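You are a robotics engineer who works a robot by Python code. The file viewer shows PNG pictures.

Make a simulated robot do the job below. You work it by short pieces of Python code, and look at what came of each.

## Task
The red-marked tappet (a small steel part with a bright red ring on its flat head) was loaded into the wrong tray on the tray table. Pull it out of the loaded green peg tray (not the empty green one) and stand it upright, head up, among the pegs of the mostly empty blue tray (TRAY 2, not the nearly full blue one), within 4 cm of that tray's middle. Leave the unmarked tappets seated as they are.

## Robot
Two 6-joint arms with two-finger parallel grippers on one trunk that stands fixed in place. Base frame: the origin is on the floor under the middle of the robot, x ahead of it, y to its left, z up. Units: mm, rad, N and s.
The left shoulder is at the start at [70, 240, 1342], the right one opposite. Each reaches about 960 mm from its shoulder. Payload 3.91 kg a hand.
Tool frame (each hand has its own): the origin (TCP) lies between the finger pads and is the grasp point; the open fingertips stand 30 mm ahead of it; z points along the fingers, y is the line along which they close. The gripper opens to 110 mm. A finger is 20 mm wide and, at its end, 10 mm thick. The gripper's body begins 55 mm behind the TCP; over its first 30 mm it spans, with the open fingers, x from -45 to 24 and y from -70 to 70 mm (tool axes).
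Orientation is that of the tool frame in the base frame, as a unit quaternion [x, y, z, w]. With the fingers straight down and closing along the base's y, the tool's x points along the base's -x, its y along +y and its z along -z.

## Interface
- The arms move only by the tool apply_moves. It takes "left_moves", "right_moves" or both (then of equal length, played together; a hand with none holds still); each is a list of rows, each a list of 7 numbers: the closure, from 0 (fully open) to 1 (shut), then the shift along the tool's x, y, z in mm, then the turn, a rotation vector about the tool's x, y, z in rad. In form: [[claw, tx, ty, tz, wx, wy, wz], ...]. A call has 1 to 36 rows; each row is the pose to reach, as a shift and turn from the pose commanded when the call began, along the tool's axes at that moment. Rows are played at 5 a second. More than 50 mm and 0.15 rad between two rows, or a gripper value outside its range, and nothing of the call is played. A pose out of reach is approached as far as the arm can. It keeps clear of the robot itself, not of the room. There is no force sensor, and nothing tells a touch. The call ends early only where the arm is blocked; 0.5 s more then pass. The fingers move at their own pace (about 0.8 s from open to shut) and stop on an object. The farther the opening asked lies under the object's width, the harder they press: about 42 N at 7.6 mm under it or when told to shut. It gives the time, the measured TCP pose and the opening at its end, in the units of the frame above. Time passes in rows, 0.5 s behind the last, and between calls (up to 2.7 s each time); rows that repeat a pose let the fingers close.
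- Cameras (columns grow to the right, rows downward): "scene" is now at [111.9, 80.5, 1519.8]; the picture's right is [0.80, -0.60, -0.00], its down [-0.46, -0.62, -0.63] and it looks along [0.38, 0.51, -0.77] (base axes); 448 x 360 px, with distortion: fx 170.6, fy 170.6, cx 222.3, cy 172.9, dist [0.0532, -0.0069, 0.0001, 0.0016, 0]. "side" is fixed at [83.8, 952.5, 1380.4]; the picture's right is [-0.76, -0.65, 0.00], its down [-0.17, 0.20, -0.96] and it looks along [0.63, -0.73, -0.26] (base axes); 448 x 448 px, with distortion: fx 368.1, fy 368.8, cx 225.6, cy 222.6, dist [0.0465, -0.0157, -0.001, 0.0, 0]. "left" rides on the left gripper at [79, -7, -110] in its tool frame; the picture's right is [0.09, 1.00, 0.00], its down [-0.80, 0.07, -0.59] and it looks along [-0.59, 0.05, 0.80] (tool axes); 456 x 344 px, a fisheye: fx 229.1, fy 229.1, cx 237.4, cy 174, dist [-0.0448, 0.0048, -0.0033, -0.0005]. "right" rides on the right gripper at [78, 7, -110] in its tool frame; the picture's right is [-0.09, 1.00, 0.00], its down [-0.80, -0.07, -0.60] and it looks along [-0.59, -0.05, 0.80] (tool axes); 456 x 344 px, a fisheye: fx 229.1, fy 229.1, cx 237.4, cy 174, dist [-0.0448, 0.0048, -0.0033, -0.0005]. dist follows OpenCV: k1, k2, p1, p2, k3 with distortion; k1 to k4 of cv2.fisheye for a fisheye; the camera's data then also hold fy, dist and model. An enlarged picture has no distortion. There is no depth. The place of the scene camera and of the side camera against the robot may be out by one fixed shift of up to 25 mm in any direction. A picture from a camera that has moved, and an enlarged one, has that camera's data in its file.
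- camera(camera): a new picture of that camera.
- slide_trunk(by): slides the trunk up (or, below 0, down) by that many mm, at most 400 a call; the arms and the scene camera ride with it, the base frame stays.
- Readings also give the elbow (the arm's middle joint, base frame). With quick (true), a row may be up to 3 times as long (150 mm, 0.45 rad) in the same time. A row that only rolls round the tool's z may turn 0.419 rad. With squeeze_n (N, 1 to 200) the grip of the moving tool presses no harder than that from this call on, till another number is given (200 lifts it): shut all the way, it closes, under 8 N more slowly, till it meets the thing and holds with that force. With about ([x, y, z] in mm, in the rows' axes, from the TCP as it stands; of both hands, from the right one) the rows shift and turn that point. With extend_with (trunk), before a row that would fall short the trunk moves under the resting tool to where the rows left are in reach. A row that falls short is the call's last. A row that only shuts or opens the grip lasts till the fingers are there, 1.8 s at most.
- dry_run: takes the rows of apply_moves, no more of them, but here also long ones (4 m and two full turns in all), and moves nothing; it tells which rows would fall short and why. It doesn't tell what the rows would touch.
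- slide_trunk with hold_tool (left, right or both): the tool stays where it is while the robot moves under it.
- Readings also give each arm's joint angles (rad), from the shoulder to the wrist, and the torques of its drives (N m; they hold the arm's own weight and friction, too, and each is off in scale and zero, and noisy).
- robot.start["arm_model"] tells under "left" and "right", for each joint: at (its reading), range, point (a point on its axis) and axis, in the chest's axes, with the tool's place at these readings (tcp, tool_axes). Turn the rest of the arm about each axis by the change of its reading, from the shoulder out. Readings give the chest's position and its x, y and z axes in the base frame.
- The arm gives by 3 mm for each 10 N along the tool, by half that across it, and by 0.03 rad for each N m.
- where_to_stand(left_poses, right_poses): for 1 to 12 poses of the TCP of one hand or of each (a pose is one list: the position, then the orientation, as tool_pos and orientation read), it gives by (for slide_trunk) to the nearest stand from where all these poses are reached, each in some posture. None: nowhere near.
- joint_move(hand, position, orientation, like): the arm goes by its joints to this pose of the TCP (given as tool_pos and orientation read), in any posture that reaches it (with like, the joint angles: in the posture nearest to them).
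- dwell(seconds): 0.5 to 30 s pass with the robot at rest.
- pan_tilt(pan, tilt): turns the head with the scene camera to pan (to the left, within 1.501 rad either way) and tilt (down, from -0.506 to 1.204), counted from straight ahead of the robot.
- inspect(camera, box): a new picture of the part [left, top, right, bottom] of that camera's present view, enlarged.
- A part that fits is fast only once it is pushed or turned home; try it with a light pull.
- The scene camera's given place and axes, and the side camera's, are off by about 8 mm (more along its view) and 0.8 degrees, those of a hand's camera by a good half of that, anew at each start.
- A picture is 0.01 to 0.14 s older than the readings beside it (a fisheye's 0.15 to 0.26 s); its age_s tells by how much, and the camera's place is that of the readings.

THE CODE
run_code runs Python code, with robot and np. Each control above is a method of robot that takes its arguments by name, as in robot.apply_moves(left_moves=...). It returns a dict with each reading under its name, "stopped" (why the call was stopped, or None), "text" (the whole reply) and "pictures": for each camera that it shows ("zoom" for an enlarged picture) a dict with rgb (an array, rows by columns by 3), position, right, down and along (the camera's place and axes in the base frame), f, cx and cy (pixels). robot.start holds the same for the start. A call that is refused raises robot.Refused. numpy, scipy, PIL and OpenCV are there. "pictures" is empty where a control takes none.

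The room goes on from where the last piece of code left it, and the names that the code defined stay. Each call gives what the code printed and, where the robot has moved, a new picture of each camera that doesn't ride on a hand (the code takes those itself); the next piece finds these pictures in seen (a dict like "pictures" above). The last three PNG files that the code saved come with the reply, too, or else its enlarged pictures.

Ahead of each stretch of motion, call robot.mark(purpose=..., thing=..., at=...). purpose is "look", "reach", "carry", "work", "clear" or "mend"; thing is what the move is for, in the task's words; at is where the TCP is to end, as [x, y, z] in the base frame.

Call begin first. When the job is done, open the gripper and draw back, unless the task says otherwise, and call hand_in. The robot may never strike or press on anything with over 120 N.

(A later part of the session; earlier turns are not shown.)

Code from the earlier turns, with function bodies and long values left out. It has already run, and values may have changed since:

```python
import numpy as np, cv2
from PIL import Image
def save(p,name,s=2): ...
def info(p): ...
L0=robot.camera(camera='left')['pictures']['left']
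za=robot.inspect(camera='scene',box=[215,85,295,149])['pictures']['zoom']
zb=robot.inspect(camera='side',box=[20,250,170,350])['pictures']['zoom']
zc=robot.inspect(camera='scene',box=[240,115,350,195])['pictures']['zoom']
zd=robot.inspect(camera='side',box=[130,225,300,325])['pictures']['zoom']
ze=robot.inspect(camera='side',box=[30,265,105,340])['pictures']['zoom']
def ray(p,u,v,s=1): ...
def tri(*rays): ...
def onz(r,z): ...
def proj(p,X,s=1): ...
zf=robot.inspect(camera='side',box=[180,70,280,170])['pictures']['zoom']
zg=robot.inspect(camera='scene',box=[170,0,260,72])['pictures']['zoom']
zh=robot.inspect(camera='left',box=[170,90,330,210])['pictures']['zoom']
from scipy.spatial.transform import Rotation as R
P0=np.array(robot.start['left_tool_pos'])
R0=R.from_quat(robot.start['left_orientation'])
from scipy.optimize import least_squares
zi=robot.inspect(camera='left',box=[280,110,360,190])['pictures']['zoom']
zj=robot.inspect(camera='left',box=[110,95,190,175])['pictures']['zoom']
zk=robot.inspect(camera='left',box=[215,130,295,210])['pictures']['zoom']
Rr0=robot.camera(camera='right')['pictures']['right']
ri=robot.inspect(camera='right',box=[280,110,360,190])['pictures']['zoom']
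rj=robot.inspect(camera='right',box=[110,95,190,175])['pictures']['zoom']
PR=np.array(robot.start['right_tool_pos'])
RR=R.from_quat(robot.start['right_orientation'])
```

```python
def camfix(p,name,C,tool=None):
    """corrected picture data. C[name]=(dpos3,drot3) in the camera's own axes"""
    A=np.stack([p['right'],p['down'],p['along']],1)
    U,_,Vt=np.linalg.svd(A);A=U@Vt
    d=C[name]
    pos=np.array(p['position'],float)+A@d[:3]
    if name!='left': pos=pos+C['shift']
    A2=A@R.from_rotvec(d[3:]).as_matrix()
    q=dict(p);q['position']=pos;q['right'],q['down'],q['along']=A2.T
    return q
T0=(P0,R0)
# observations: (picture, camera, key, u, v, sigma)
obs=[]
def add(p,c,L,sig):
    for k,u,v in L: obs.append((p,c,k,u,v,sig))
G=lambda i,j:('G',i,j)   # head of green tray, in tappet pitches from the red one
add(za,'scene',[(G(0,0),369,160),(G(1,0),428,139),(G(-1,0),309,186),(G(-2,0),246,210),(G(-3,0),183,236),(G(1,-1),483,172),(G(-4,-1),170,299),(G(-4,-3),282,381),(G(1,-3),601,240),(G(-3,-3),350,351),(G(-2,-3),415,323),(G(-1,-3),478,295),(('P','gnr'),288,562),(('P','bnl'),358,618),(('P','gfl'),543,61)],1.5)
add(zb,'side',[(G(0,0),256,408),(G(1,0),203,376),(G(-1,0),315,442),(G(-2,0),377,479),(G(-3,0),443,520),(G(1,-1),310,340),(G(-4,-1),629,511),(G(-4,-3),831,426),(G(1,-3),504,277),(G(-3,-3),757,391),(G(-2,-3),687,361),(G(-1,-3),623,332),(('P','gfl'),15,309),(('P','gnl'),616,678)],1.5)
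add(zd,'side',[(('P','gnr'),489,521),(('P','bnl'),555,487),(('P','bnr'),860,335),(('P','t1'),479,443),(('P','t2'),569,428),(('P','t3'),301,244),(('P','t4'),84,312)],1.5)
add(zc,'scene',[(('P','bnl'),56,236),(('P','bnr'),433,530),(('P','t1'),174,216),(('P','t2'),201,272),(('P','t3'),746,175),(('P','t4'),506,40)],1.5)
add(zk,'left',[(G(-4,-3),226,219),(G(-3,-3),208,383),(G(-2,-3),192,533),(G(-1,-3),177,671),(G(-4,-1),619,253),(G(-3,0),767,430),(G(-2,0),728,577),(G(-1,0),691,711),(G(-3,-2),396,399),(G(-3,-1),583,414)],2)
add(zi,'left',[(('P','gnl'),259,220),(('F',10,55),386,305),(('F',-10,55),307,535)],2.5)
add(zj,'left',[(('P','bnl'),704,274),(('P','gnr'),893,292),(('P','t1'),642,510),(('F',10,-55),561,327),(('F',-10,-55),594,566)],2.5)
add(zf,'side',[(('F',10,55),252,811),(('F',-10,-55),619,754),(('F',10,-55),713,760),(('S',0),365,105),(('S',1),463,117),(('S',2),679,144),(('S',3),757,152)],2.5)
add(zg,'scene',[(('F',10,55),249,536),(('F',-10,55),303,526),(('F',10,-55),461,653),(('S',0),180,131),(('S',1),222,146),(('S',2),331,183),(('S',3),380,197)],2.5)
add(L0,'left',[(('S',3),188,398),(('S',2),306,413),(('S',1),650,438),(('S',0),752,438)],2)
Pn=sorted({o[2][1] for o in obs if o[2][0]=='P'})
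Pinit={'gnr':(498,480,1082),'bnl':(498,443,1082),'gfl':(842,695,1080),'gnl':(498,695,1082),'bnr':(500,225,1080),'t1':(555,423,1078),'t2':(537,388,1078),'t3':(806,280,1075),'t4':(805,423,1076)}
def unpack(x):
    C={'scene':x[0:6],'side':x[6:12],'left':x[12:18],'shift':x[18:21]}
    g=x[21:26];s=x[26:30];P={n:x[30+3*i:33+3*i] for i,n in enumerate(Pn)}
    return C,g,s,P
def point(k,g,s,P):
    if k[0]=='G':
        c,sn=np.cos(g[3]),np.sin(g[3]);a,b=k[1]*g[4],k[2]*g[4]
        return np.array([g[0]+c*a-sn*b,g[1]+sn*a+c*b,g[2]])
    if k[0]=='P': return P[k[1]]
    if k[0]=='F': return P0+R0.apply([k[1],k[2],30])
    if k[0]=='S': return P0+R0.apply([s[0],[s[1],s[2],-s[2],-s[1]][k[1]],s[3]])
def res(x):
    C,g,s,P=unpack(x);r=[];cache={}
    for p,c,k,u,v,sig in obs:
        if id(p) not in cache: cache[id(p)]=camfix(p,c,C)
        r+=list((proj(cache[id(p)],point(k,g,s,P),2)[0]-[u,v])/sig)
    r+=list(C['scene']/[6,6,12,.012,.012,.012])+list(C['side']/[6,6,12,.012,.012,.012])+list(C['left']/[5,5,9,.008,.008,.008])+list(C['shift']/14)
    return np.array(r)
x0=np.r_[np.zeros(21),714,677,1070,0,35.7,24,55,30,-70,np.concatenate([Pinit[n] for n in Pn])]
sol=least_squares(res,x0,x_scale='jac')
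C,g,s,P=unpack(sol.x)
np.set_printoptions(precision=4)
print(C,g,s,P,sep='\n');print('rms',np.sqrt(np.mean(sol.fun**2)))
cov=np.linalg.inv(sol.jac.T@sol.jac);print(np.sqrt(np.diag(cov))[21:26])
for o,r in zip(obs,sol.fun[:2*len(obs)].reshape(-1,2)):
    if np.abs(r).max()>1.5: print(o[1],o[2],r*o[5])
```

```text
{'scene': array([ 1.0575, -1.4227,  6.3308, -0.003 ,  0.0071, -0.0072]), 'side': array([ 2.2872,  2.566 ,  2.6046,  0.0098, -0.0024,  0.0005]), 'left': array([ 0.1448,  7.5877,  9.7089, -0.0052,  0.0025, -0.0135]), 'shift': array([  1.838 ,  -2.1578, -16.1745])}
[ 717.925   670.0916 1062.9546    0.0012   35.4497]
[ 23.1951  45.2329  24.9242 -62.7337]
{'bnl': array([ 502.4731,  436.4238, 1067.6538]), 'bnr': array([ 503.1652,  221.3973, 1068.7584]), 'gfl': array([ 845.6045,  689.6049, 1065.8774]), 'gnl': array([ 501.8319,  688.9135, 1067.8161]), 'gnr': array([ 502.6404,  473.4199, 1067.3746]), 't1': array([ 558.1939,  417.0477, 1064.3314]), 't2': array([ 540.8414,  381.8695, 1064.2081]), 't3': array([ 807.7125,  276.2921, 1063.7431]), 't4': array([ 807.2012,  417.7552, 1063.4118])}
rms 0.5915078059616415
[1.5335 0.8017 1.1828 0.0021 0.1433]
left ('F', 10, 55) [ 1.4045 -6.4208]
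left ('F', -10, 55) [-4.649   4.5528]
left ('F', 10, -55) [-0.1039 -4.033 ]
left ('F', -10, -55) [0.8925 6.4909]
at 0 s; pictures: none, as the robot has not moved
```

```python
np.set_printoptions(precision=2)
zeC=camfix(ze,'side',C)
tips=[(24,209),(69,238),(117,267),(165,297),None,(268,362),None,(377,430),None,(493,502),None,(618,579),None,(750,663),(821,707)]
bases=[(43,378),(90,408),(138,440),(185,473),(236,508),(287,542),(341,578),(396,616),(452,654),(511,693),(573,735),(635,777),(700,822),(768,868)]
def ony(r,y):
    o,d=r; return o+d*(y-o[1])/d[1]
yy=g[1]+g[4]/4
for t in tips:
    if t: print('tip',ony(ray(zeC,*t,2),yy))
for b in bases[::3]: print('base',ony(ray(zeC,*b,2),yy+2.5))
def circ(c,r,n=90):
    a=np.linspace(0,2*np.pi,n);return np.array(c)+np.c_[r*np.cos(a),r*np.sin(a),0*a]
def overlay(p,curves,name,s=2,crop=None):
    im=np.array(Image.fromarray(p['rgb']).resize((p['rgb'].shape[1]*s,p['rgb'].shape[0]*s),Image.LANCZOS))
    for cv,col in curves:
        uv=proj(p,cv,s)
        if len(uv)==1: cv2.circle(im,tuple(np.int32(uv[0]*16)),2*16,col,-1,cv2.LINE_AA,4)
        else: cv2.polylines(im,[np.int32(uv*16)],False,col,1,cv2.LINE_AA,4)
    if crop: im=im[crop[1]:crop[3],crop[0]:crop[2]]
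    Image.fromarray(im).save(name)
cur=[]
for k in [G(0,0),G(-1,0),G(-3,0),G(1,0)]:
    c=point(k,g,s,P);cur+=[(circ(c-[0,0,.7],12.5),(255,255,0)),(circ(c-[0,0,5],12.5)[:45],(0,255,255))]
overlay(zeC,cur,'o1.png',4,(300,800,1792,1792))
Image.fromarray(ze['rgb'][110:330,90:330]).resize((1200,1100),Image.BICUBIC).save('o2.png')
```

```text
tip [ 832.91  678.95 1054.43]
tip [ 815.43  678.95 1054.28]
tip [ 797.23  678.95 1054.51]
tip [ 779.66  678.95 1054.54]
tip [ 743.73  678.95 1054.48]
tip [ 708.08  678.95 1054.56]
tip [ 672.61  678.95 1054.71]
tip [ 636.94  678.95 1054.95]
tip [ 601.97  678.95 1054.76]
tip [ 584.13  678.95 1054.85]
base [ 828.32  681.45 1025.72]
base [ 774.79  681.45 1026.03]
base [ 721.33  681.45 1026.23]
base [ 668.57  681.45 1026.33]
base [ 615.7   681.45 1026.23]
at 0 s; pictures: o1.png, o2.png
```

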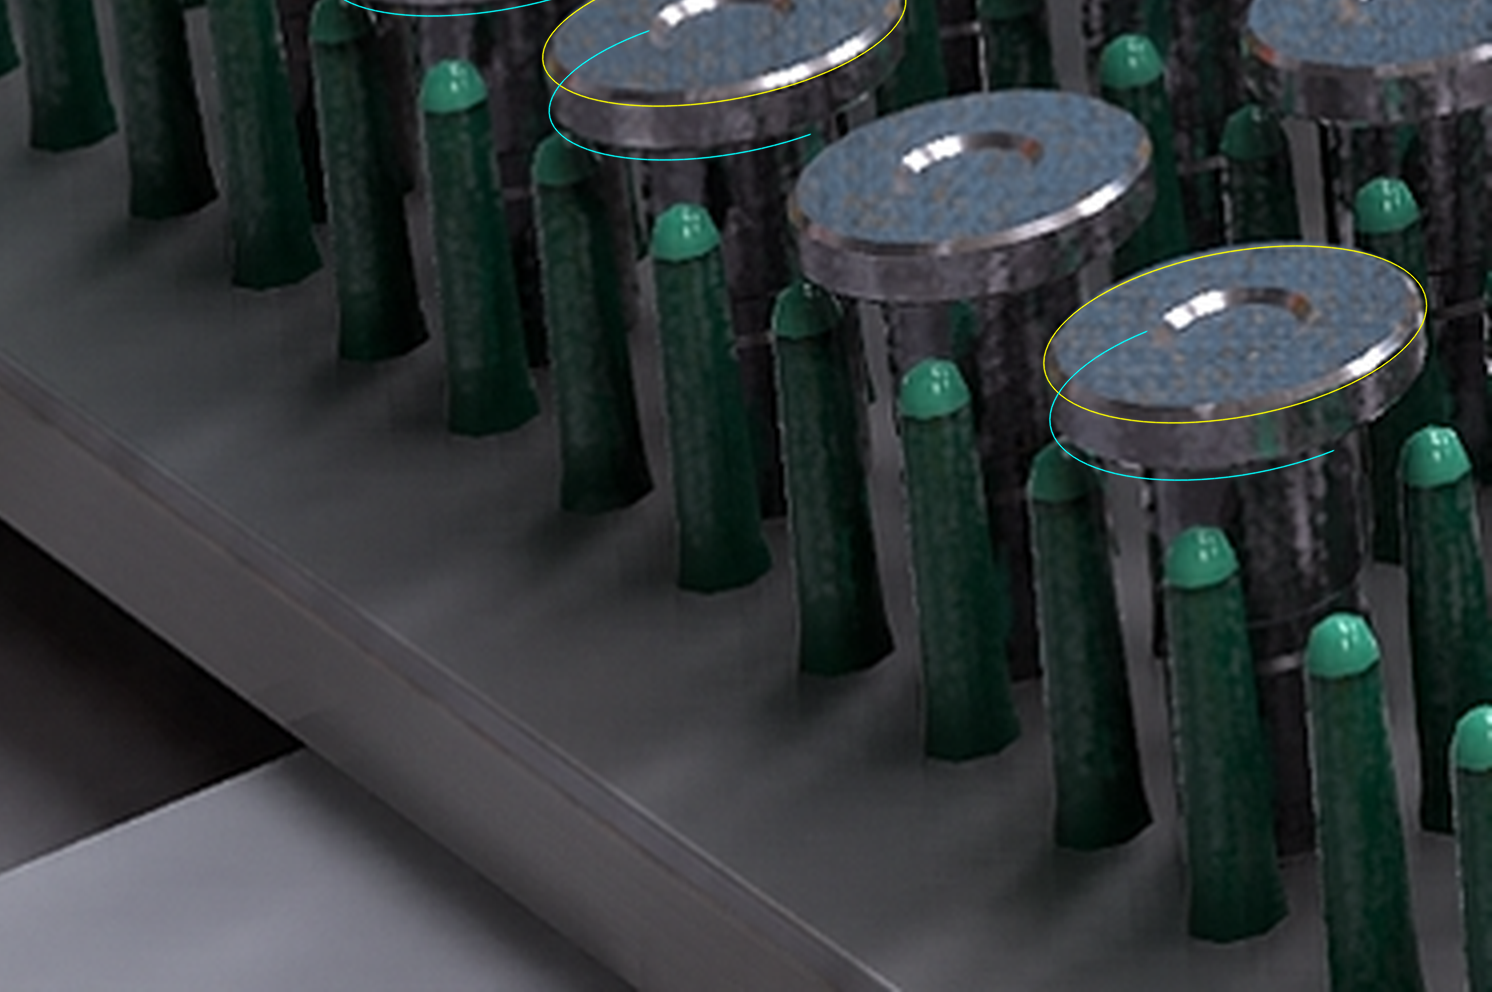

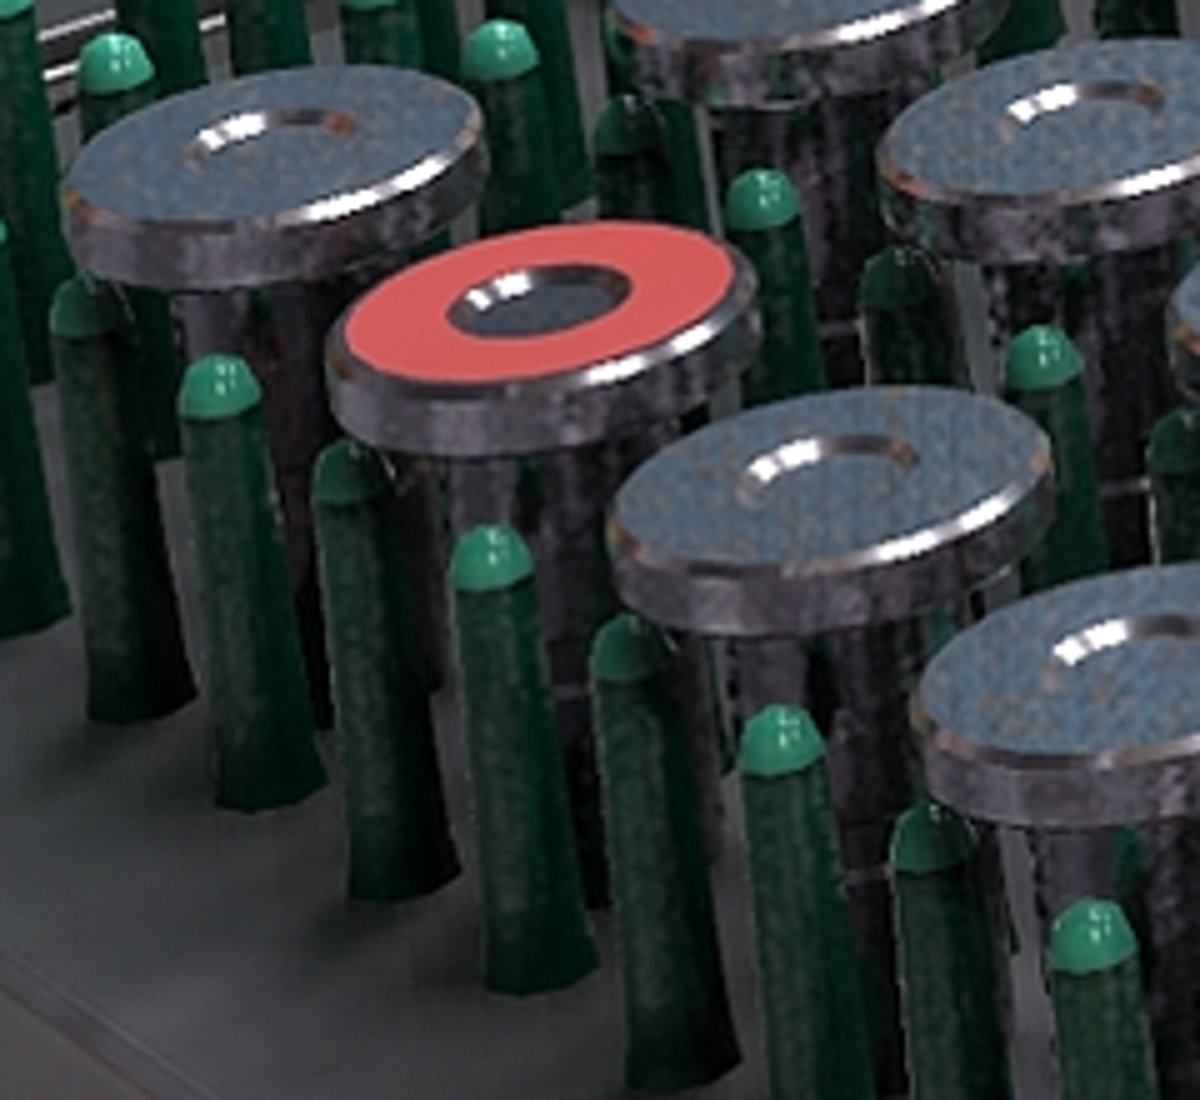

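```python
from scipy.spatial.transform import Slerp
Rdown=R.from_quat([0,1,0,0])
def Rtool(yaw_deg,tilt_deg):
    return R.from_euler('z',yaw_deg,degrees=True)*R.from_euler('y',-tilt_deg,degrees=True)*Rdown
cmdP,cmdR=P0.copy(),R0
def rows_for(poses,claws):
    return [[float(c),*map(float,cmdR.inv().apply(p-cmdP)),*map(float,(cmdR.inv()*r).as_rotvec())] for (p,r),c in zip(poses,claws)]
def ease(n): 
    t=np.arange(1,n+1)/n; return t*t*(3-2*t)
def bez(pts,n):
    pts=np.array(pts,float);t=np.linspace(0,1,400)[:,None];Q=[np.tile(p,(400,1)) for p in pts]
    while len(Q)>1: Q=[a*(1-t)+b*t for a,b in zip(Q[:-1],Q[1:])]
    Q=Q[0];sl=np.r_[0,np.cumsum(np.linalg.norm(np.diff(Q,axis=0),axis=1))]
    return np.stack([np.interp(ease(n)*sl[-1],sl,Q[:,i]) for i in range(3)],1)
red=np.array(g[:3])
for tilt in (5,6,8,10):
    Rg=Rtool(45,tilt)
    grasp=red-[0,0,2.5]-Rg.apply([0,0,26.5])
    place=grasp+[-45,-342,0]
    poses=[(grasp+[0,0,22],Rg),(grasp,Rg),(grasp+[0,0,60],Rg),(place+[0,0,60],Rg),(place,Rg)]
    print(tilt,Rg.apply([0,0,1]),grasp,robot.dry_run(left_moves=rows_for(poses,[0.7]*5))['text'])
```

```text
5 [ 0.06  0.06 -1.  ] [ 716.29  668.46 1086.85] left hand would fall short: row 1, 2, 3, 4, 5 (row 1: joint 1, 4 at its end (1 is at the shoulder); short by 38.0 mm and 0.07 rad; the last pose is in reach with the trunk moved by 100.0 mm; with extend_with the robot looks for a place from which the rows are in reach)
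6 [ 0.07  0.07 -0.99] [ 715.97  668.13 1086.81] left hand would fall short: row 1, 2, 3, 4, 5 (row 1: joint 1, 4 at its end (1 is at the shoulder); short by 35.0 mm and 0.07 rad; the last pose is in reach with the trunk moved by 100.0 mm; with extend_with the robot looks for a place from which the rows are in reach)
8 [ 0.1   0.1  -0.99] [ 715.32  667.48 1086.7 ] left hand would fall short: row 1, 2, 3, 4, 5 (row 1: joint 1, 4 at its end (1 is at the shoulder); short by 29.0 mm and 0.052 rad; the last pose is in reach with the trunk moved by 100.0 mm; with extend_with the robot looks for a place from which the rows are in reach)
10 [ 0.12  0.12 -0.98] [ 714.67  666.84 1086.55] left hand would fall short: row 1, 2, 3, 4, 5 (row 1: joint 1 at its end (1 is at the shoulder); short by 22.0 mm and 0.052 rad; the last pose is in reach with the trunk moved by 100.0 mm; with extend_with the robot looks for a place from which the rows are in reach)
at 0 s; pictures: scene, side
```

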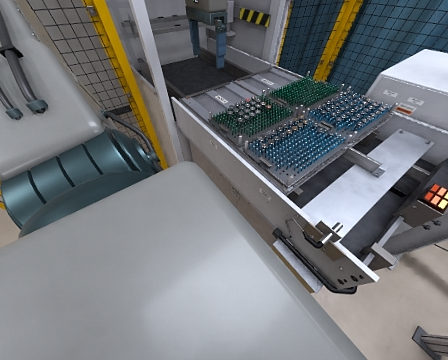

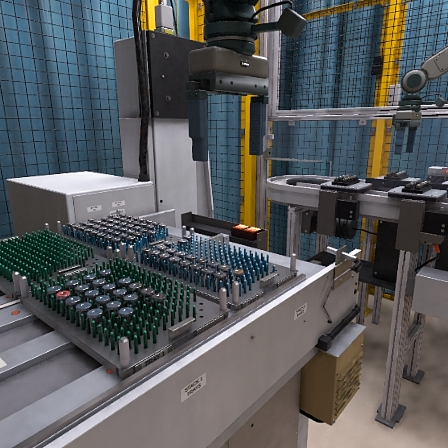

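```python
AM=robot.start['arm_model']['left']
q0=np.array(AM['at']);lim=np.array(AM['range']);ptsA=np.array(AM['point']);axs=np.array(AM['axis'])
chest0=np.array(robot.start['chest position'],float);chA=np.array(robot.start['chest axes']).T
TA=np.array(AM['tool_axes']).T;U,_,Vt=np.linalg.svd(TA);TA=U@Vt
act=[0,1,3,4,5,6]
def fk(q,dz=0,full=False):
    Rm=np.eye(3);t=np.zeros(3);J=[]
    for i in range(7):
        J.append(Rm@ptsA[i]+t)
        if i==2: continue
        a=axs[i]/np.linalg.norm(axs[i]);Ri=R.from_rotvec(a*(q[i]-q0[i])).as_matrix()
        t=t+Rm@(ptsA[i]-Ri@ptsA[i]);Rm=Rm@Ri
    p=chest0+[0,0,dz]+chA@(Rm@np.array(AM['tcp'])+t);Rt=R.from_matrix(chA@Rm@TA)
    if full: return p,Rt,np.array([chest0+[0,0,dz]+chA@j for j in J])
    return p,Rt
print(fk(q0)[0],P0)
def ik(p,r,qi,dz=0,bounded=True):
    def f(x):
        q=np.zeros(7);q[act]=x;pp,rr=fk(q,dz)
        return np.r_[pp-p,200*(rr*r.inv()).as_rotvec()]
    b=(lim[act,0],lim[act,1]) if bounded else (-np.inf,np.inf)
    so=least_squares(f,np.clip(np.array(qi)[act],lim[act,0]+1e-3,lim[act,1]-1e-3),bounds=b)
    q=np.zeros(7);q[act]=so.x;return q,np.linalg.norm(so.fun)
rng=np.random.default_rng(0)
Rg=Rtool(45,8);grasp=red-[0,0,2.5]-Rg.apply([0,0,26.5]);place=grasp+[-45,-342,0]
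for name,p in (('grasp',grasp),('place',place)):
    S=[]
    for k in range(40):
        q,e=ik(p,Rg,lim[:,0]+rng.random(7)*(lim[:,1]-lim[:,0]))
        if e<.1 and not any(np.abs(q-s_).max()<.02 for s_ in S): S.append(q)
    for q in S: print(name,q,fk(q,0,True)[2][3])
    print('unbounded',ik(p,Rg,q0,0,False))
```

```text
[ 415.12  552.01 1349.23] [ 417.9  553.2 1347.8]
grasp [ 1.15  0.6   0.    0.56  0.2  -1.64  0.27] [ 387.41  471.1  1221.95]
unbounded (array([-1.36,  2.54,  0.  ,  0.56,  2.98, -1.05,  0.26]), np.float64(3.690294377466859e-13))
unbounded (array([-0.98,  2.99,  0.  ,  1.51,  2.82, -0.56,  0.92]), np.float64(2.184959885932053e-12))
at 0 s; pictures: none, as the robot has not moved
```

```python
def margin(q): return np.min(np.minimum(q-lim[:,0],lim[:,1]-q)[act])
qa=np.array([-1.0,2.4,0,.6,2.6,-1.05,.26]);qb=np.array([1.15,.6,0,.56,.2,-1.64,.27])
for dz in (-200,-100,-50,0,50,100):
  for tilt in (8,14,20):
    Rg=Rtool(45,tilt);grasp=red-[0,0,2.5]-Rg.apply([0,0,26.5]);place=grasp+[-45,-342,0]
    for nm,qi in (('up',qa),('dn',qb)):
        q1,e1=ik(grasp,Rg,qi,dz,False);q2,e2=ik(place,Rg,q1,dz,False)
        print(dz,tilt,nm,q1,'%.1f m%.2f'%(e1,margin(q1)),'|',q2,'%.1f m%.2f'%(e2,margin(q2)))
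```

```text
-200 8 up [-1.11  2.56  0.    0.45  2.86 -1.38  0.27] 0.0 m0.00 | [-0.66  3.    0.    1.46  2.89 -0.91  0.84] 0.0 m-0.43
-200 8 dn [ 1.53  0.58  0.    0.44 -0.01 -1.85  0.2 ] 0.0 m0.16 | [ 1.11  0.14  0.    1.46 -0.04 -2.47  0.63] 0.0 m-0.46
-200 14 up [-0.98  2.54  0.    0.7   2.73 -1.16  0.36] 0.0 m0.02 | [-0.64  3.03  0.    1.54  2.79 -0.81  0.93] 0.0 m-0.46
-200 14 dn [ 1.39  0.6   0.    0.7   0.05 -1.88  0.23] 0.0 m0.13 | [ 1.08  0.12  0.    1.54 -0.15 -2.43  0.56] 0.0 m-0.42
-200 20 up [-0.89  2.53  0.    0.87  2.6  -0.99  0.46] 0.0 m0.04 | [-0.61  3.06  0.    1.6   2.67 -0.71  1.05] 0.0 m-0.49
-200 20 dn [ 1.29  0.61  0.    0.87  0.09 -1.86  0.26] 0.0 m0.14 | [ 1.05  0.09  0.    1.6  -0.27 -2.37  0.5 ] 0.0 m-0.36
-100 8 up [-1.19  2.54  0.    0.59  2.88 -1.18  0.29] 0.0 m-0.04 | [-0.81  2.99  0.    1.52  2.85 -0.72  0.88] 0.0 m-0.43
-100 8 dn [ 1.3   0.6   0.    0.59  0.13 -1.79  0.25] 0.0 m0.22 | [ 0.92  0.15  0.    1.52  0.01 -2.34  0.67] 0.0 m-0.33
-100 14 up [-1.08  2.52  0.    0.79  2.75 -0.98  0.38] 0.0 m0.04 | [-0.78  3.02  0.    1.59  2.72 -0.62  1.02] 0.0 m-0.46
-100 14 dn [ 1.18  0.62  0.    0.78  0.17 -1.78  0.29] 0.0 m0.22 | [ 0.89  0.12  0.    1.59 -0.11 -2.29  0.62] 0.0 m-0.28
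-100 20 up [-1.01  2.51  0.    0.94  2.61 -0.81  0.49] 0.0 m0.06 | [-0.77  3.05  0.    1.65  2.54 -0.53  1.21] 0.0 m-0.49
-100 20 dn [ 1.08  0.63  0.    0.94  0.19 -1.75  0.33] 0.0 m0.25 | [ 0.85  0.09  0.    1.65 -0.22 -2.23  0.57] 0.0 m-0.22
-50 8 up [-1.27  2.54  0.    0.59  2.92 -1.1   0.28] 0.0 m-0.11 | [-0.89  2.99  0.    1.52  2.83 -0.63  0.9 ] 0.0 m-0.43
-50 8 dn [ 1.21  0.6   0.    0.59  0.17 -1.72  0.26] 0.0 m0.28 | [ 0.83  0.15  0.    1.52  0.02 -2.25  0.69] 0.0 m-0.25
-50 14 up [-1.16  2.52  0.    0.79  2.79 -0.9   0.37] 0.0 m-0.01 | [-0.87  3.02  0.    1.59  2.67 -0.53  1.08] 0.0 m-0.46
-50 14 dn [ 1.1   0.62  0.    0.79  0.21 -1.71  0.31] 0.0 m0.29 | [ 0.8   0.12  0.    1.59 -0.09 -2.2   0.65] 0.0 m-0.20
-50 20 up [-1.09  2.51  0.    0.94  2.64 -0.73  0.49] 0.0 m0.06 | [-0.86  3.05  0.    1.65  2.45 -0.45  1.32] 0.0 m-0.49
-50 20 dn [ 1.    0.63  0.    0.93  0.23 -1.68  0.35] 0.0 m0.33 | [ 0.76  0.09  0.    1.65 -0.2  -2.14  0.6 ] 0.0 m-0.13
0 8 up [-1.36  2.54  0.    0.56  2.98 -1.05  0.26] 0.0 m-0.21 | [-0.98  2.99  0.    1.51  2.82 -0.56  0.92] 0.0 m-0.43
0 8 dn [ 1.15  0.6   0.    0.56  0.2  -1.64  0.27] 0.0 m0.37 | [ 0.75  0.15  0.    1.51  0.02 -2.16  0.7 ] 0.0 m-0.15
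0 14 up [-1.26  2.53  0.    0.76  2.85 -0.84  0.35] 0.0 m-0.11 | [-0.97  3.02  0.    1.58  2.62 -0.46  1.13] 0.0 m-0.46
0 14 dn [ 1.03  0.61  0.    0.76  0.23 -1.63  0.32] 0.0 m0.38 | [ 0.72  0.12  0.    1.58 -0.08 -2.11  0.67] 0.0 m-0.10
0 20 up [-1.19  2.52  0.    0.91  2.69 -0.67  0.47] 0.0 m-0.04 | [-0.96  3.05  0.    1.63  2.34 -0.39  1.43] 0.0 m-0.49
0 20 dn [ 0.93  0.62  0.    0.91  0.25 -1.59  0.37] 0.0 m0.42 | [ 0.68  0.09  0.    1.63 -0.18 -2.04  0.63] 0.0 m-0.04
50 8 up [-1.48  2.55  0.    0.49  3.05 -1.02  0.24] 0.0 m-0.33 | [-1.08  3.    0.    1.48  2.81 -0.49  0.94] 0.0 m-0.43
50 8 dn [ 1.12  0.59  0.    0.48  0.21 -1.53  0.27] 0.0 m0.45 | [ 0.68  0.14  0.    1.48  0.03 -2.06  0.71] 0.0 m-0.05
50 14 up [-1.37  2.54  0.    0.71  2.92 -0.8   0.32] 0.0 m-0.22 | [-1.07  3.03  0.    1.54  2.57 -0.39  1.19] 0.0 m-0.46
50 14 dn [ 0.98  0.6   0.    0.71  0.25 -1.53  0.33] 0.0 m0.48 | [ 0.65  0.12  0.    1.54 -0.08 -2.01  0.69] 0.0 m0.00
50 20 up [-1.3   2.53  0.    0.86  2.77 -0.61  0.44] 0.0 m-0.15 | [-1.06  3.06  0.    1.6   2.22 -0.34  1.56] 0.0 m-0.49
50 20 dn [ 0.88  0.61  0.    0.86  0.25 -1.5   0.38] 0.0 m0.51 | [ 0.6   0.09  0.    1.6  -0.18 -1.94  0.66] 0.0 m0.07
100 8 up [-1.65  2.57  0.    0.32  3.16 -1.04  0.21] 0.0 m-0.50 | [-1.18  3.    0.    1.43  2.81 -0.43  0.95] 0.0 m-0.44
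100 8 dn [ 1.13  0.57  0.    0.32  0.2  -1.38  0.25] 0.0 m0.29 | [ 0.63  0.14  0.    1.43  0.02 -1.95  0.72] 0.0 m0.05
100 14 up [-1.5   2.56  0.    0.61  3.02 -0.78  0.28] 0.0 m-0.35 | [-1.17  3.03  0.    1.49  2.52 -0.34  1.25] 0.0 m-0.46
100 14 dn [ 0.96  0.58  0.    0.61  0.25 -1.42  0.32] 0.0 m0.58 | [ 0.58  0.11  0.    1.49 -0.07 -1.9   0.7 ] 0.0 m0.11
100 20 up [-1.43  2.55  0.    0.78  2.88 -0.58  0.38] 0.0 m-0.28 | [-1.17  3.06  0.    1.55  2.1  -0.3   1.69] 0.0 m-0.49
100 20 dn [ 0.85  0.59  0.    0.78  0.25 -1.39  0.38] 0.0 m0.62 | [ 0.54  0.08  0.    1.55 -0.17 -1.83  0.69] 0.0 m0.18
at 0 s; pictures: none, as the robot has not moved
```

```python
S0=camfix(robot.start['pictures']['scene'],'scene',C);L0C=camfix(L0,'left',C)
print('wall top far end',tri(ray(S0,172,97),ray(L0C,825,243,2)))
print('wall top near end',tri(ray(S0,379,279),ray(L0C,47,190,2)))
print('pillar foot (L0)',onz(ray(L0C,630,102,2),0),onz(ray(L0C,626,135,2),0))
for uv in [(128,0),(140,60),(165,160),(143,0),(176,160)]:
    o,d=ray(S0,*uv);print('scene bearing',uv,np.degrees(np.arctan2(d[1],d[0])))
for uv in [(640,103),(780,168),(905,250),(626,135),(800,222),(890,290)]:
    o,d=ray(L0C,*uv,2);print('left bearing',uv,np.degrees(np.arctan2(d[1],d[0])),o)
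dz=100
for tilt in (10,12,14):
    Rg=Rtool(45,tilt);grasp=red-[0,0,2.5]-Rg.apply([0,0,26.5])
    q1,e=ik(grasp,Rg,qb,dz,False);print('tilt',tilt,'grasp',q1)
    for yaw in (0,10,45):
        Rp=Rtool(yaw,tilt)
        print('  yaw',yaw,[round(ik(np.array([684,328,1061.5+h])-Rp.apply([0,0,26.5]),Rp,q1,dz,False)[0][5],3) for h in (0,35,50)])
Rg=Rtool(45,12);pre=red-[0,0,2.5]-Rg.apply([0,0,26.5])+[-10,-10,100]
q1,e=ik(pre,Rg,qb,dz);print(q1,e)
for t in np.linspace(0,1,11):
    p,r,J=fk(q0+(q1-q0)*t,dz,True);print('%.1f'%t,p,r.apply([0,0,1]),'elbow',J[3],'wrist',J[5])
```

```text
wall top far end (array([ 460.05, 1020.86, 1006.05]), [np.float64(1.1136837874059988), np.float64(1.1136837874059118)])
wall top near end (array([ 460.94,  -81.26, 1008.34]), [np.float64(5.204086703774189), np.float64(5.204086703774089)])
pillar foot (L0) [ 402.98 1039.12    0.  ] [ 518.56 1046.53    0.  ]
scene bearing (128, 0) 74.32959897947914
scene bearing (140, 60) 75.88063697884448
scene bearing (165, 160) 78.87707418472539
scene bearing (143, 0) 71.25269728041899
scene bearing (176, 160) 74.4045933023376
left bearing (640, 103) 84.70898625133462 [ 349.31  547.79 1453.38]
left bearing (780, 168) 84.02285386261184 [ 349.31  547.79 1453.38]
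left bearing (905, 250) 84.20395865212201 [ 349.31  547.79 1453.38]
left bearing (626, 135) 71.254734297698 [ 349.31  547.79 1453.38]
left bearing (800, 222) 77.18446840955987 [ 349.31  547.79 1453.38]
left bearing (890, 290) 78.11584353281177 [ 349.31  547.79 1453.38]
tilt 10 grasp [ 1.06  0.57  0.    0.45  0.22 -1.41  0.28]
  yaw 0 [np.float64(-1.882), np.float64(-1.957), np.float64(-1.989)]
  yaw 10 [np.float64(-1.885), np.float64(-1.961), np.float64(-1.993)]
  yaw 45 [np.float64(-1.918), np.float64(-1.994), np.float64(-2.025)]
tilt 12 grasp [ 1.    0.58  0.    0.54  0.24 -1.42  0.3 ]
  yaw 0 [np.float64(-1.855), np.float64(-1.932), np.float64(-1.964)]
  yaw 10 [np.float64(-1.86), np.float64(-1.937), np.float64(-1.969)]
  yaw 45 [np.float64(-1.9), np.float64(-1.975), np.float64(-2.007)]
tilt 14 grasp [ 0.96  0.58  0.    0.61  0.25 -1.42  0.32]
  yaw 0 [np.float64(-1.828), np.float64(-1.905), np.float64(-1.937)]
  yaw 10 [np.float64(-1.834), np.float64(-1.911), np.float64(-1.944)]
  yaw 45 [np.float64(-1.88), np.float64(-1.956), np.float64(-1.988)]
[ 1.    0.62  0.    0.81  0.26 -1.69  0.34] 7.579079745701468e-13
0.0 [ 415.12  552.01 1449.23] [ 0.  0. -1.] elbow [  61.71  616.12 1606.06] wrist [ 414.98  551.94 1639.23]
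0.1 [ 438.34  606.65 1447.6 ] [ 0.14  0.02 -0.99] elbow [  61.42  634.84 1553.86] wrist [ 411.08  602.04 1635.58]
0.2 [ 458.32  658.47 1437.47] [ 0.25  0.05 -0.97] elbow [  70.31  646.22 1501.16] wrist [ 410.36  648.4  1621.05]
0.3 [ 477.28  704.21 1417.7 ] [ 0.33  0.08 -0.94] elbow [  88.17  650.06 1450.1 ] wrist [ 415.37  688.5  1596.65]
0.4 [ 497.63  740.54 1388.68] [ 0.37  0.11 -0.92] elbow [ 114.34  646.28 1402.76] wrist [ 428.18  719.88 1564.33]
0.5 [ 521.47  764.46 1352.34] [ 0.38  0.13 -0.92] elbow [ 147.72  634.96 1361.01] wrist [ 450.11  740.3  1526.76]
0.6 [ 550.14  773.72 1311.84] [ 0.36  0.14 -0.92] elbow [ 186.84  616.3  1326.44] wrist [ 481.6   747.84 1487.14]
0.7 [ 583.94  767.07 1271.12] [ 0.33  0.14 -0.94] elbow [ 229.93  590.65 1300.29] wrist [ 522.04  741.03 1448.86]
0.8 [ 622.07  744.41 1234.31] [ 0.28  0.13 -0.95] elbow [ 275.    558.49 1283.38] wrist [ 569.78  718.93 1415.19]
0.9 [ 662.85  706.8  1205.1 ] [ 0.21  0.13 -0.97] elbow [ 319.91  520.41 1276.09] wrist [ 622.26  681.23 1388.94]
1.0 [ 704.03  656.2  1186.38] [ 0.15  0.15 -0.98] elbow [ 362.54  477.13 1278.32] wrist [ 676.15  628.26 1372.23]
at 0 s; pictures: none, as the robot has not moved
```

```python
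zz=robot.inspect(camera='side',box=[248,0,448,200])['pictures']['zoom'];save(zz,'zz.png')
Rg=Rtool(45,12);grasp=red-[0,0,2.5]-Rg.apply([0,0,26.5]);Rp=Rtool(0,12);place=np.array([684,328,1061.5])-Rp.apply([0,0,26.5])
L=[[*map(float,p),*map(float,r.as_quat())] for p,r in ((grasp+[0,0,75],Rg),(grasp,Rg),(place+[0,0,50],Rp),(place,Rp))]
print(robot.where_to_stand(left_poses=L)['text'])
```

```text
by: None
at 0 s; pictures: scene, side, zz.png
```

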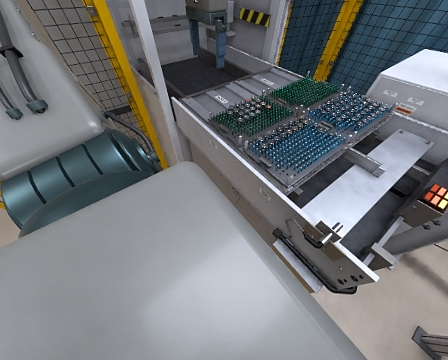

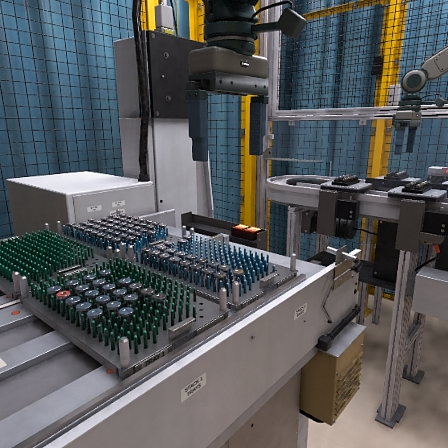

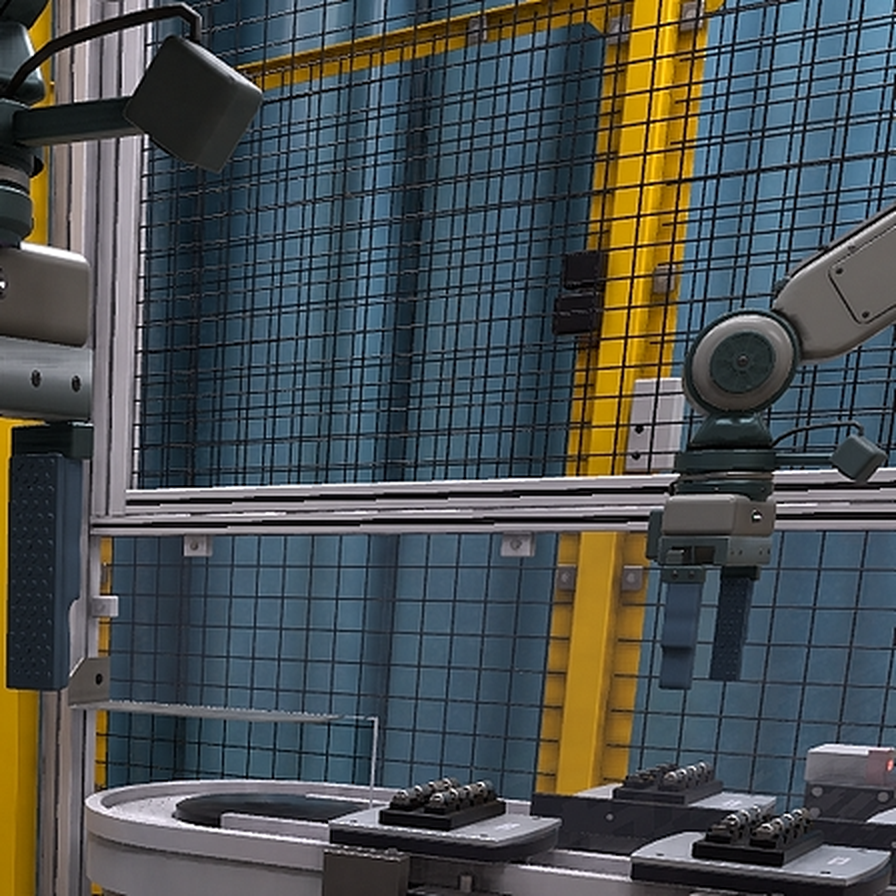

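```python
def wts(poses): return robot.where_to_stand(left_poses=[[*map(float,p),*map(float,r.as_quat())] for p,r in poses])['text'].split('\n')[0]
for tilt in (10,12,14,16,20):
    Rg=Rtool(45,tilt);grasp=red-[0,0,2.5]-Rg.apply([0,0,26.5]);Rp=Rtool(0,tilt);place=np.array([684,328,1061.5])-Rp.apply([0,0,26.5])
    ps=[(grasp+[0,0,75],Rg),(grasp,Rg),(place+[0,0,50],Rp),(place+[0,0,35],Rp),(place,Rp)]
    print(tilt,[wts([p]) for p in ps],wts(ps))
```

```text
10 ['by: None', 'by: None', 'by: 100.0', 'by: 100.0', 'by: 100.0'] by: None
12 ['by: None', 'by: None', 'by: 100.0', 'by: 100.0', 'by: 100.0'] by: None
14 ['by: 0.0', 'by: 0.0', 'by: 100.0', 'by: 100.0', 'by: 100.0'] by: None
16 ['by: 0.0', 'by: 0.0', 'by: 100.0', 'by: 100.0', 'by: 0.0'] by: None
20 ['by: 0.0', 'by: 0.0', 'by: 100.0', 'by: 100.0', 'by: 0.0'] by: 100.0
at 0 s; pictures: scene, side
```

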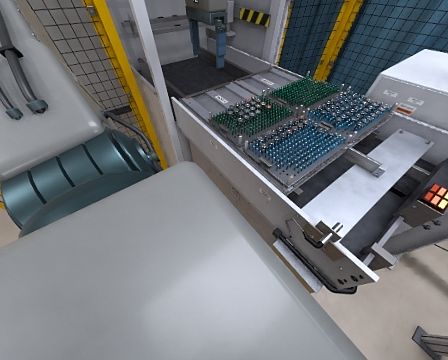

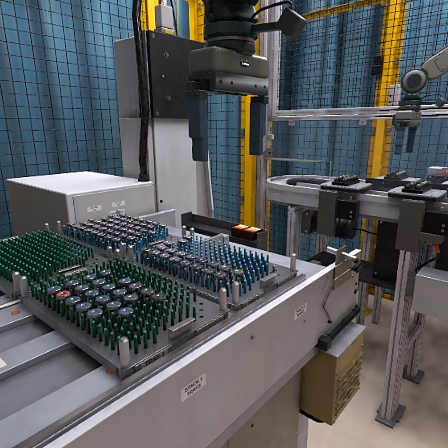

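```python
for tilt in (6,8,10,12,14):
    Rg=Rtool(45,tilt);grasp=red-[0,0,2.5]-Rg.apply([0,0,26.5])
    for dzz in (0,100):
        print(tilt,dzz,robot.dry_run(left_moves=rows_for([(grasp-[0,0,dzz],Rg)],[0.7]))['text'])
```

```text
6 0 left hand would fall short: row 1 (row 1: joint 1, 4 at its end (1 is at the shoulder); short by 45.0 mm and 0.087 rad; another posture of the arm reaches the last pose; with extend_with the robot looks for a place from which the rows are in reach)
6 100 left hand would fall short: row 1 (row 1: joint 1 at its end (1 is at the shoulder); short by 100.0 mm and 0.157 rad; another posture of the arm reaches the last pose; with extend_with the robot looks for a place from which the rows are in reach)
8 0 left hand would fall short: row 1 (row 1: joint 1, 4 at its end (1 is at the shoulder); short by 39.0 mm and 0.07 rad; another posture of the arm reaches the last pose; with extend_with the robot looks for a place from which the rows are in reach)
8 100 left hand would fall short: row 1 (row 1: joint 1 at its end (1 is at the shoulder); short by 96.0 mm and 0.157 rad; another posture of the arm reaches the last pose; with extend_with the robot looks for a place from which the rows are in reach)
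10 0 left hand would fall short: row 1 (row 1: joint 1 at its end (1 is at the shoulder); short by 33.0 mm and 0.052 rad; another posture of the arm reaches the last pose; with extend_with the robot looks for a place from which the rows are in reach)
10 100 left hand would fall short: row 1 (row 1: joint 1 at its end (1 is at the shoulder); short by 91.0 mm and 0.157 rad; another posture of the arm reaches the last pose; with extend_with the robot looks for a place from which the rows are in reach)
12 0 left hand would fall short: row 1 (row 1: joint 1 at its end (1 is at the shoulder); short by 27.0 mm and 0.052 rad; another posture of the arm reaches the last pose; with extend_with the robot looks for a place from which the rows are in reach)
12 100 left hand would fall short: row 1 (row 1: joint 1 at its end (1 is at the shoulder); short by 86.0 mm and 0.14 rad; another posture of the arm reaches the last pose; with extend_with the robot looks for a place from which the rows are in reach)
14 0 left hand would fall short: row 1 (row 1: joint 1 at its end (1 is at the shoulder); short by 21.0 mm and 0.035 rad; another posture of the arm reaches the last pose; with extend_with the robot looks for a place from which the rows are in reach)
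14 100 left hand would fall short: row 1 (row 1: joint 1 at its end (1 is at the shoulder); short by 82.0 mm and 0.14 rad; another posture of the arm reaches the last pose; with extend_with the robot looks for a place from which the rows are in reach)
at 0 s; pictures: scene, side
```

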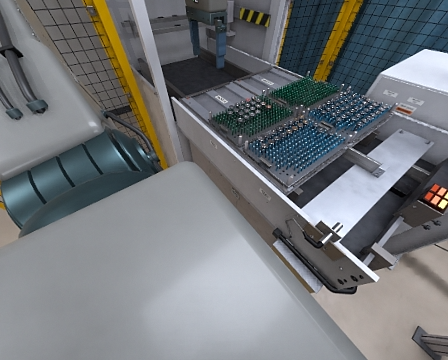

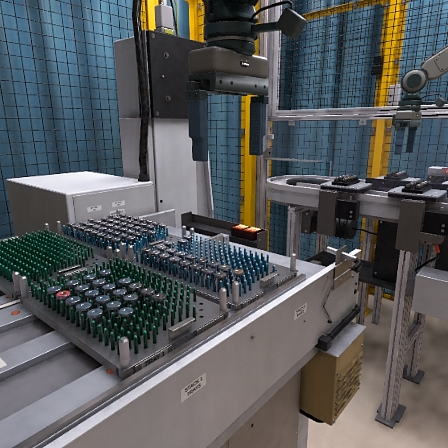

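```python
Rg=Rtool(45,12);grasp=red-[0,0,2.5]-Rg.apply([0,0,26.5])
pre=grasp+[-8,-8,85]
robot.mark(purpose='reach',thing='red-marked tappet',at=[float(v) for v in grasp])
r1=robot.slide_trunk(by=100);print(r1['text'])
q1,e=ik(pre,Rg,qb,100)
r2=robot.joint_move(hand='left',position=[float(v) for v in pre],orientation=[float(v) for v in Rg.as_quat()],like=[float(v) for v in q1]);print(r2['text'])
print(pre,Rg.as_quat(),q1)
L1=robot.camera(camera='left')['pictures']['left'];save(L1,'L1.png')
```

```text
t: 2.0
left_tool_pos: [418.0, 552.6, 1446.0]
left_orientation: [0.0, 1.0, -0.002, -0.001]
left_gripper_width: 110.1
left_joint angles: [0.173, 1.977, 0.0, 1.822, 2.007, -1.641, 0.23]
left_joint torques: [7.78, 18.86, 1.14, -5.59, 0.48, -0.03, 0.16]
left_elbow: [61.7, 617.7, 1604.1]
right_tool_pos: [451.1, -377.0, 1395.7]
right_orientation: [0.0, 1.0, 0.001, 0.0]
right_gripper_width: 109.9
right_joint angles: [-0.185, 2.559, 0.0, 2.077, 2.433, -0.976, 0.326]
right_joint torques: [10.27, 10.97, 0.74, -3.75, 0.07, 0.01, -0.34]
right_elbow: [152.9, -469.1, 1773.1]
trunk travel left (down, up): [-937.0, 3.0]
chest position: [3.3, 1.6, 1441.4]
chest axes: [[1.0, 0.0, -0.0022], [0.0, 1.0, -0.0007], [0.0022, 0.0007, 1.0]]
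head pan, tilt: [0.932, 0.883]
t: 6.7
left_tool_pos: [705.7, 658.6, 1171.9]
left_orientation: [-0.381, 0.919, 0.04, 0.096]
left_gripper_width: 110.1
left_joint angles: [0.986, 0.618, 0.0, 0.81, 0.269, -1.669, 0.34]
left_joint torques: [22.88, 8.51, 1.18, 5.33, 0.44, 0.23, 0.17]
left_elbow: [360.0, 480.4, 1272.5]
right_tool_pos: [450.2, -378.3, 1395.6]
right_orientation: [0.0, 1.0, 0.001, 0.0]
right_gripper_width: 109.9
right_joint angles: [-0.18, 2.557, 0.0, 2.08, 2.429, -0.977, 0.33]
right_joint torques: [9.94, 10.52, 0.41, -3.77, -0.01, 0.11, -0.23]
right_elbow: [151.5, -466.0, 1774.3]
trunk travel left (down, up): [-937.0, 3.0]
chest position: [5.8, -0.1, 1440.6]
chest axes: [[1.0, 0.0, -0.0029], [0.0, 1.0, -0.0006], [0.0029, 0.0006, 1.0]]
head pan, tilt: [0.932, 0.883]
[ 706.03  658.2  1171.38] [-0.38  0.92  0.04  0.1 ] [ 1.    0.61  0.    0.78  0.26 -1.65  0.33]
at 7 s; pictures: scene, side, L1.png
```

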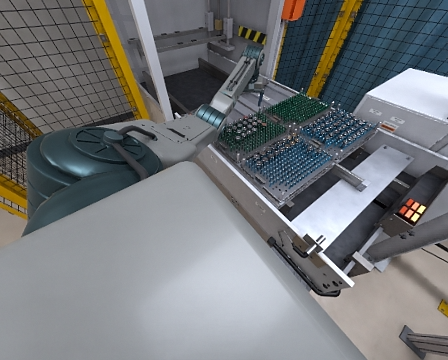

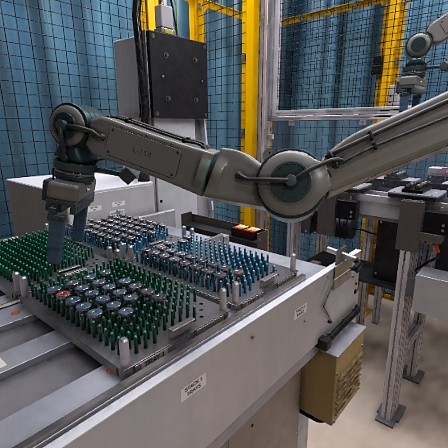

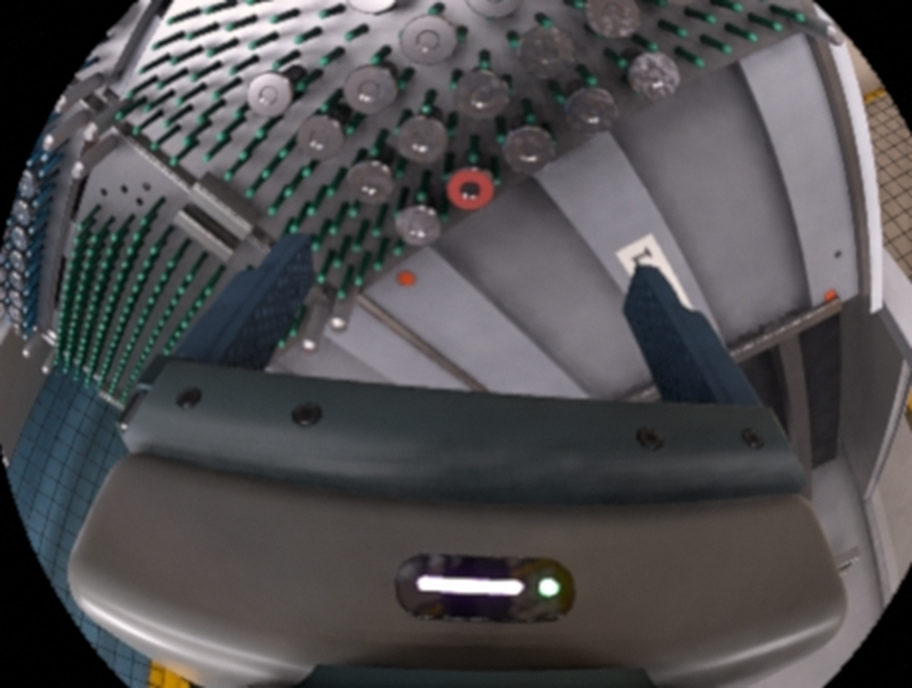

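```python
cmdP,cmdR=pre.copy(),Rg
T1=(np.array(r2['left_tool_pos']),R.from_quat(r2['left_orientation']))
a1=robot.inspect(camera='left',box=[165,30,305,130])['pictures']['zoom']
a2=robot.inspect(camera='side',box=[25,215,125,315])['pictures']['zoom']
a3=robot.inspect(camera='scene',box=[215,80,295,144])['pictures']['zoom']
for p,c,n in ((a1,'left','a1.png'),(a2,'side','a2.png'),(a3,'scene','a3.png')):
    pc=camfix(p,c,C);cur=[(circ(point(k,g,s,P),11.6),(255,255,0)) for k in [G(0,0),G(-1,0),G(1,0),G(0,-1),G(1,-1),G(-3,0),G(0,-2)]]
    for sy in (1,-1):
        cur.append((np.array([T1[0]+T1[1].apply([x,sy*55,z]) for x,z in ((10.5,10),(10.5,30),(-10.5,30),(-10.5,10))]),(255,0,255)))
    overlay(pc,cur,n,3)
```

```text
at 7 s; pictures: a1.png, a2.png, a3.png
```

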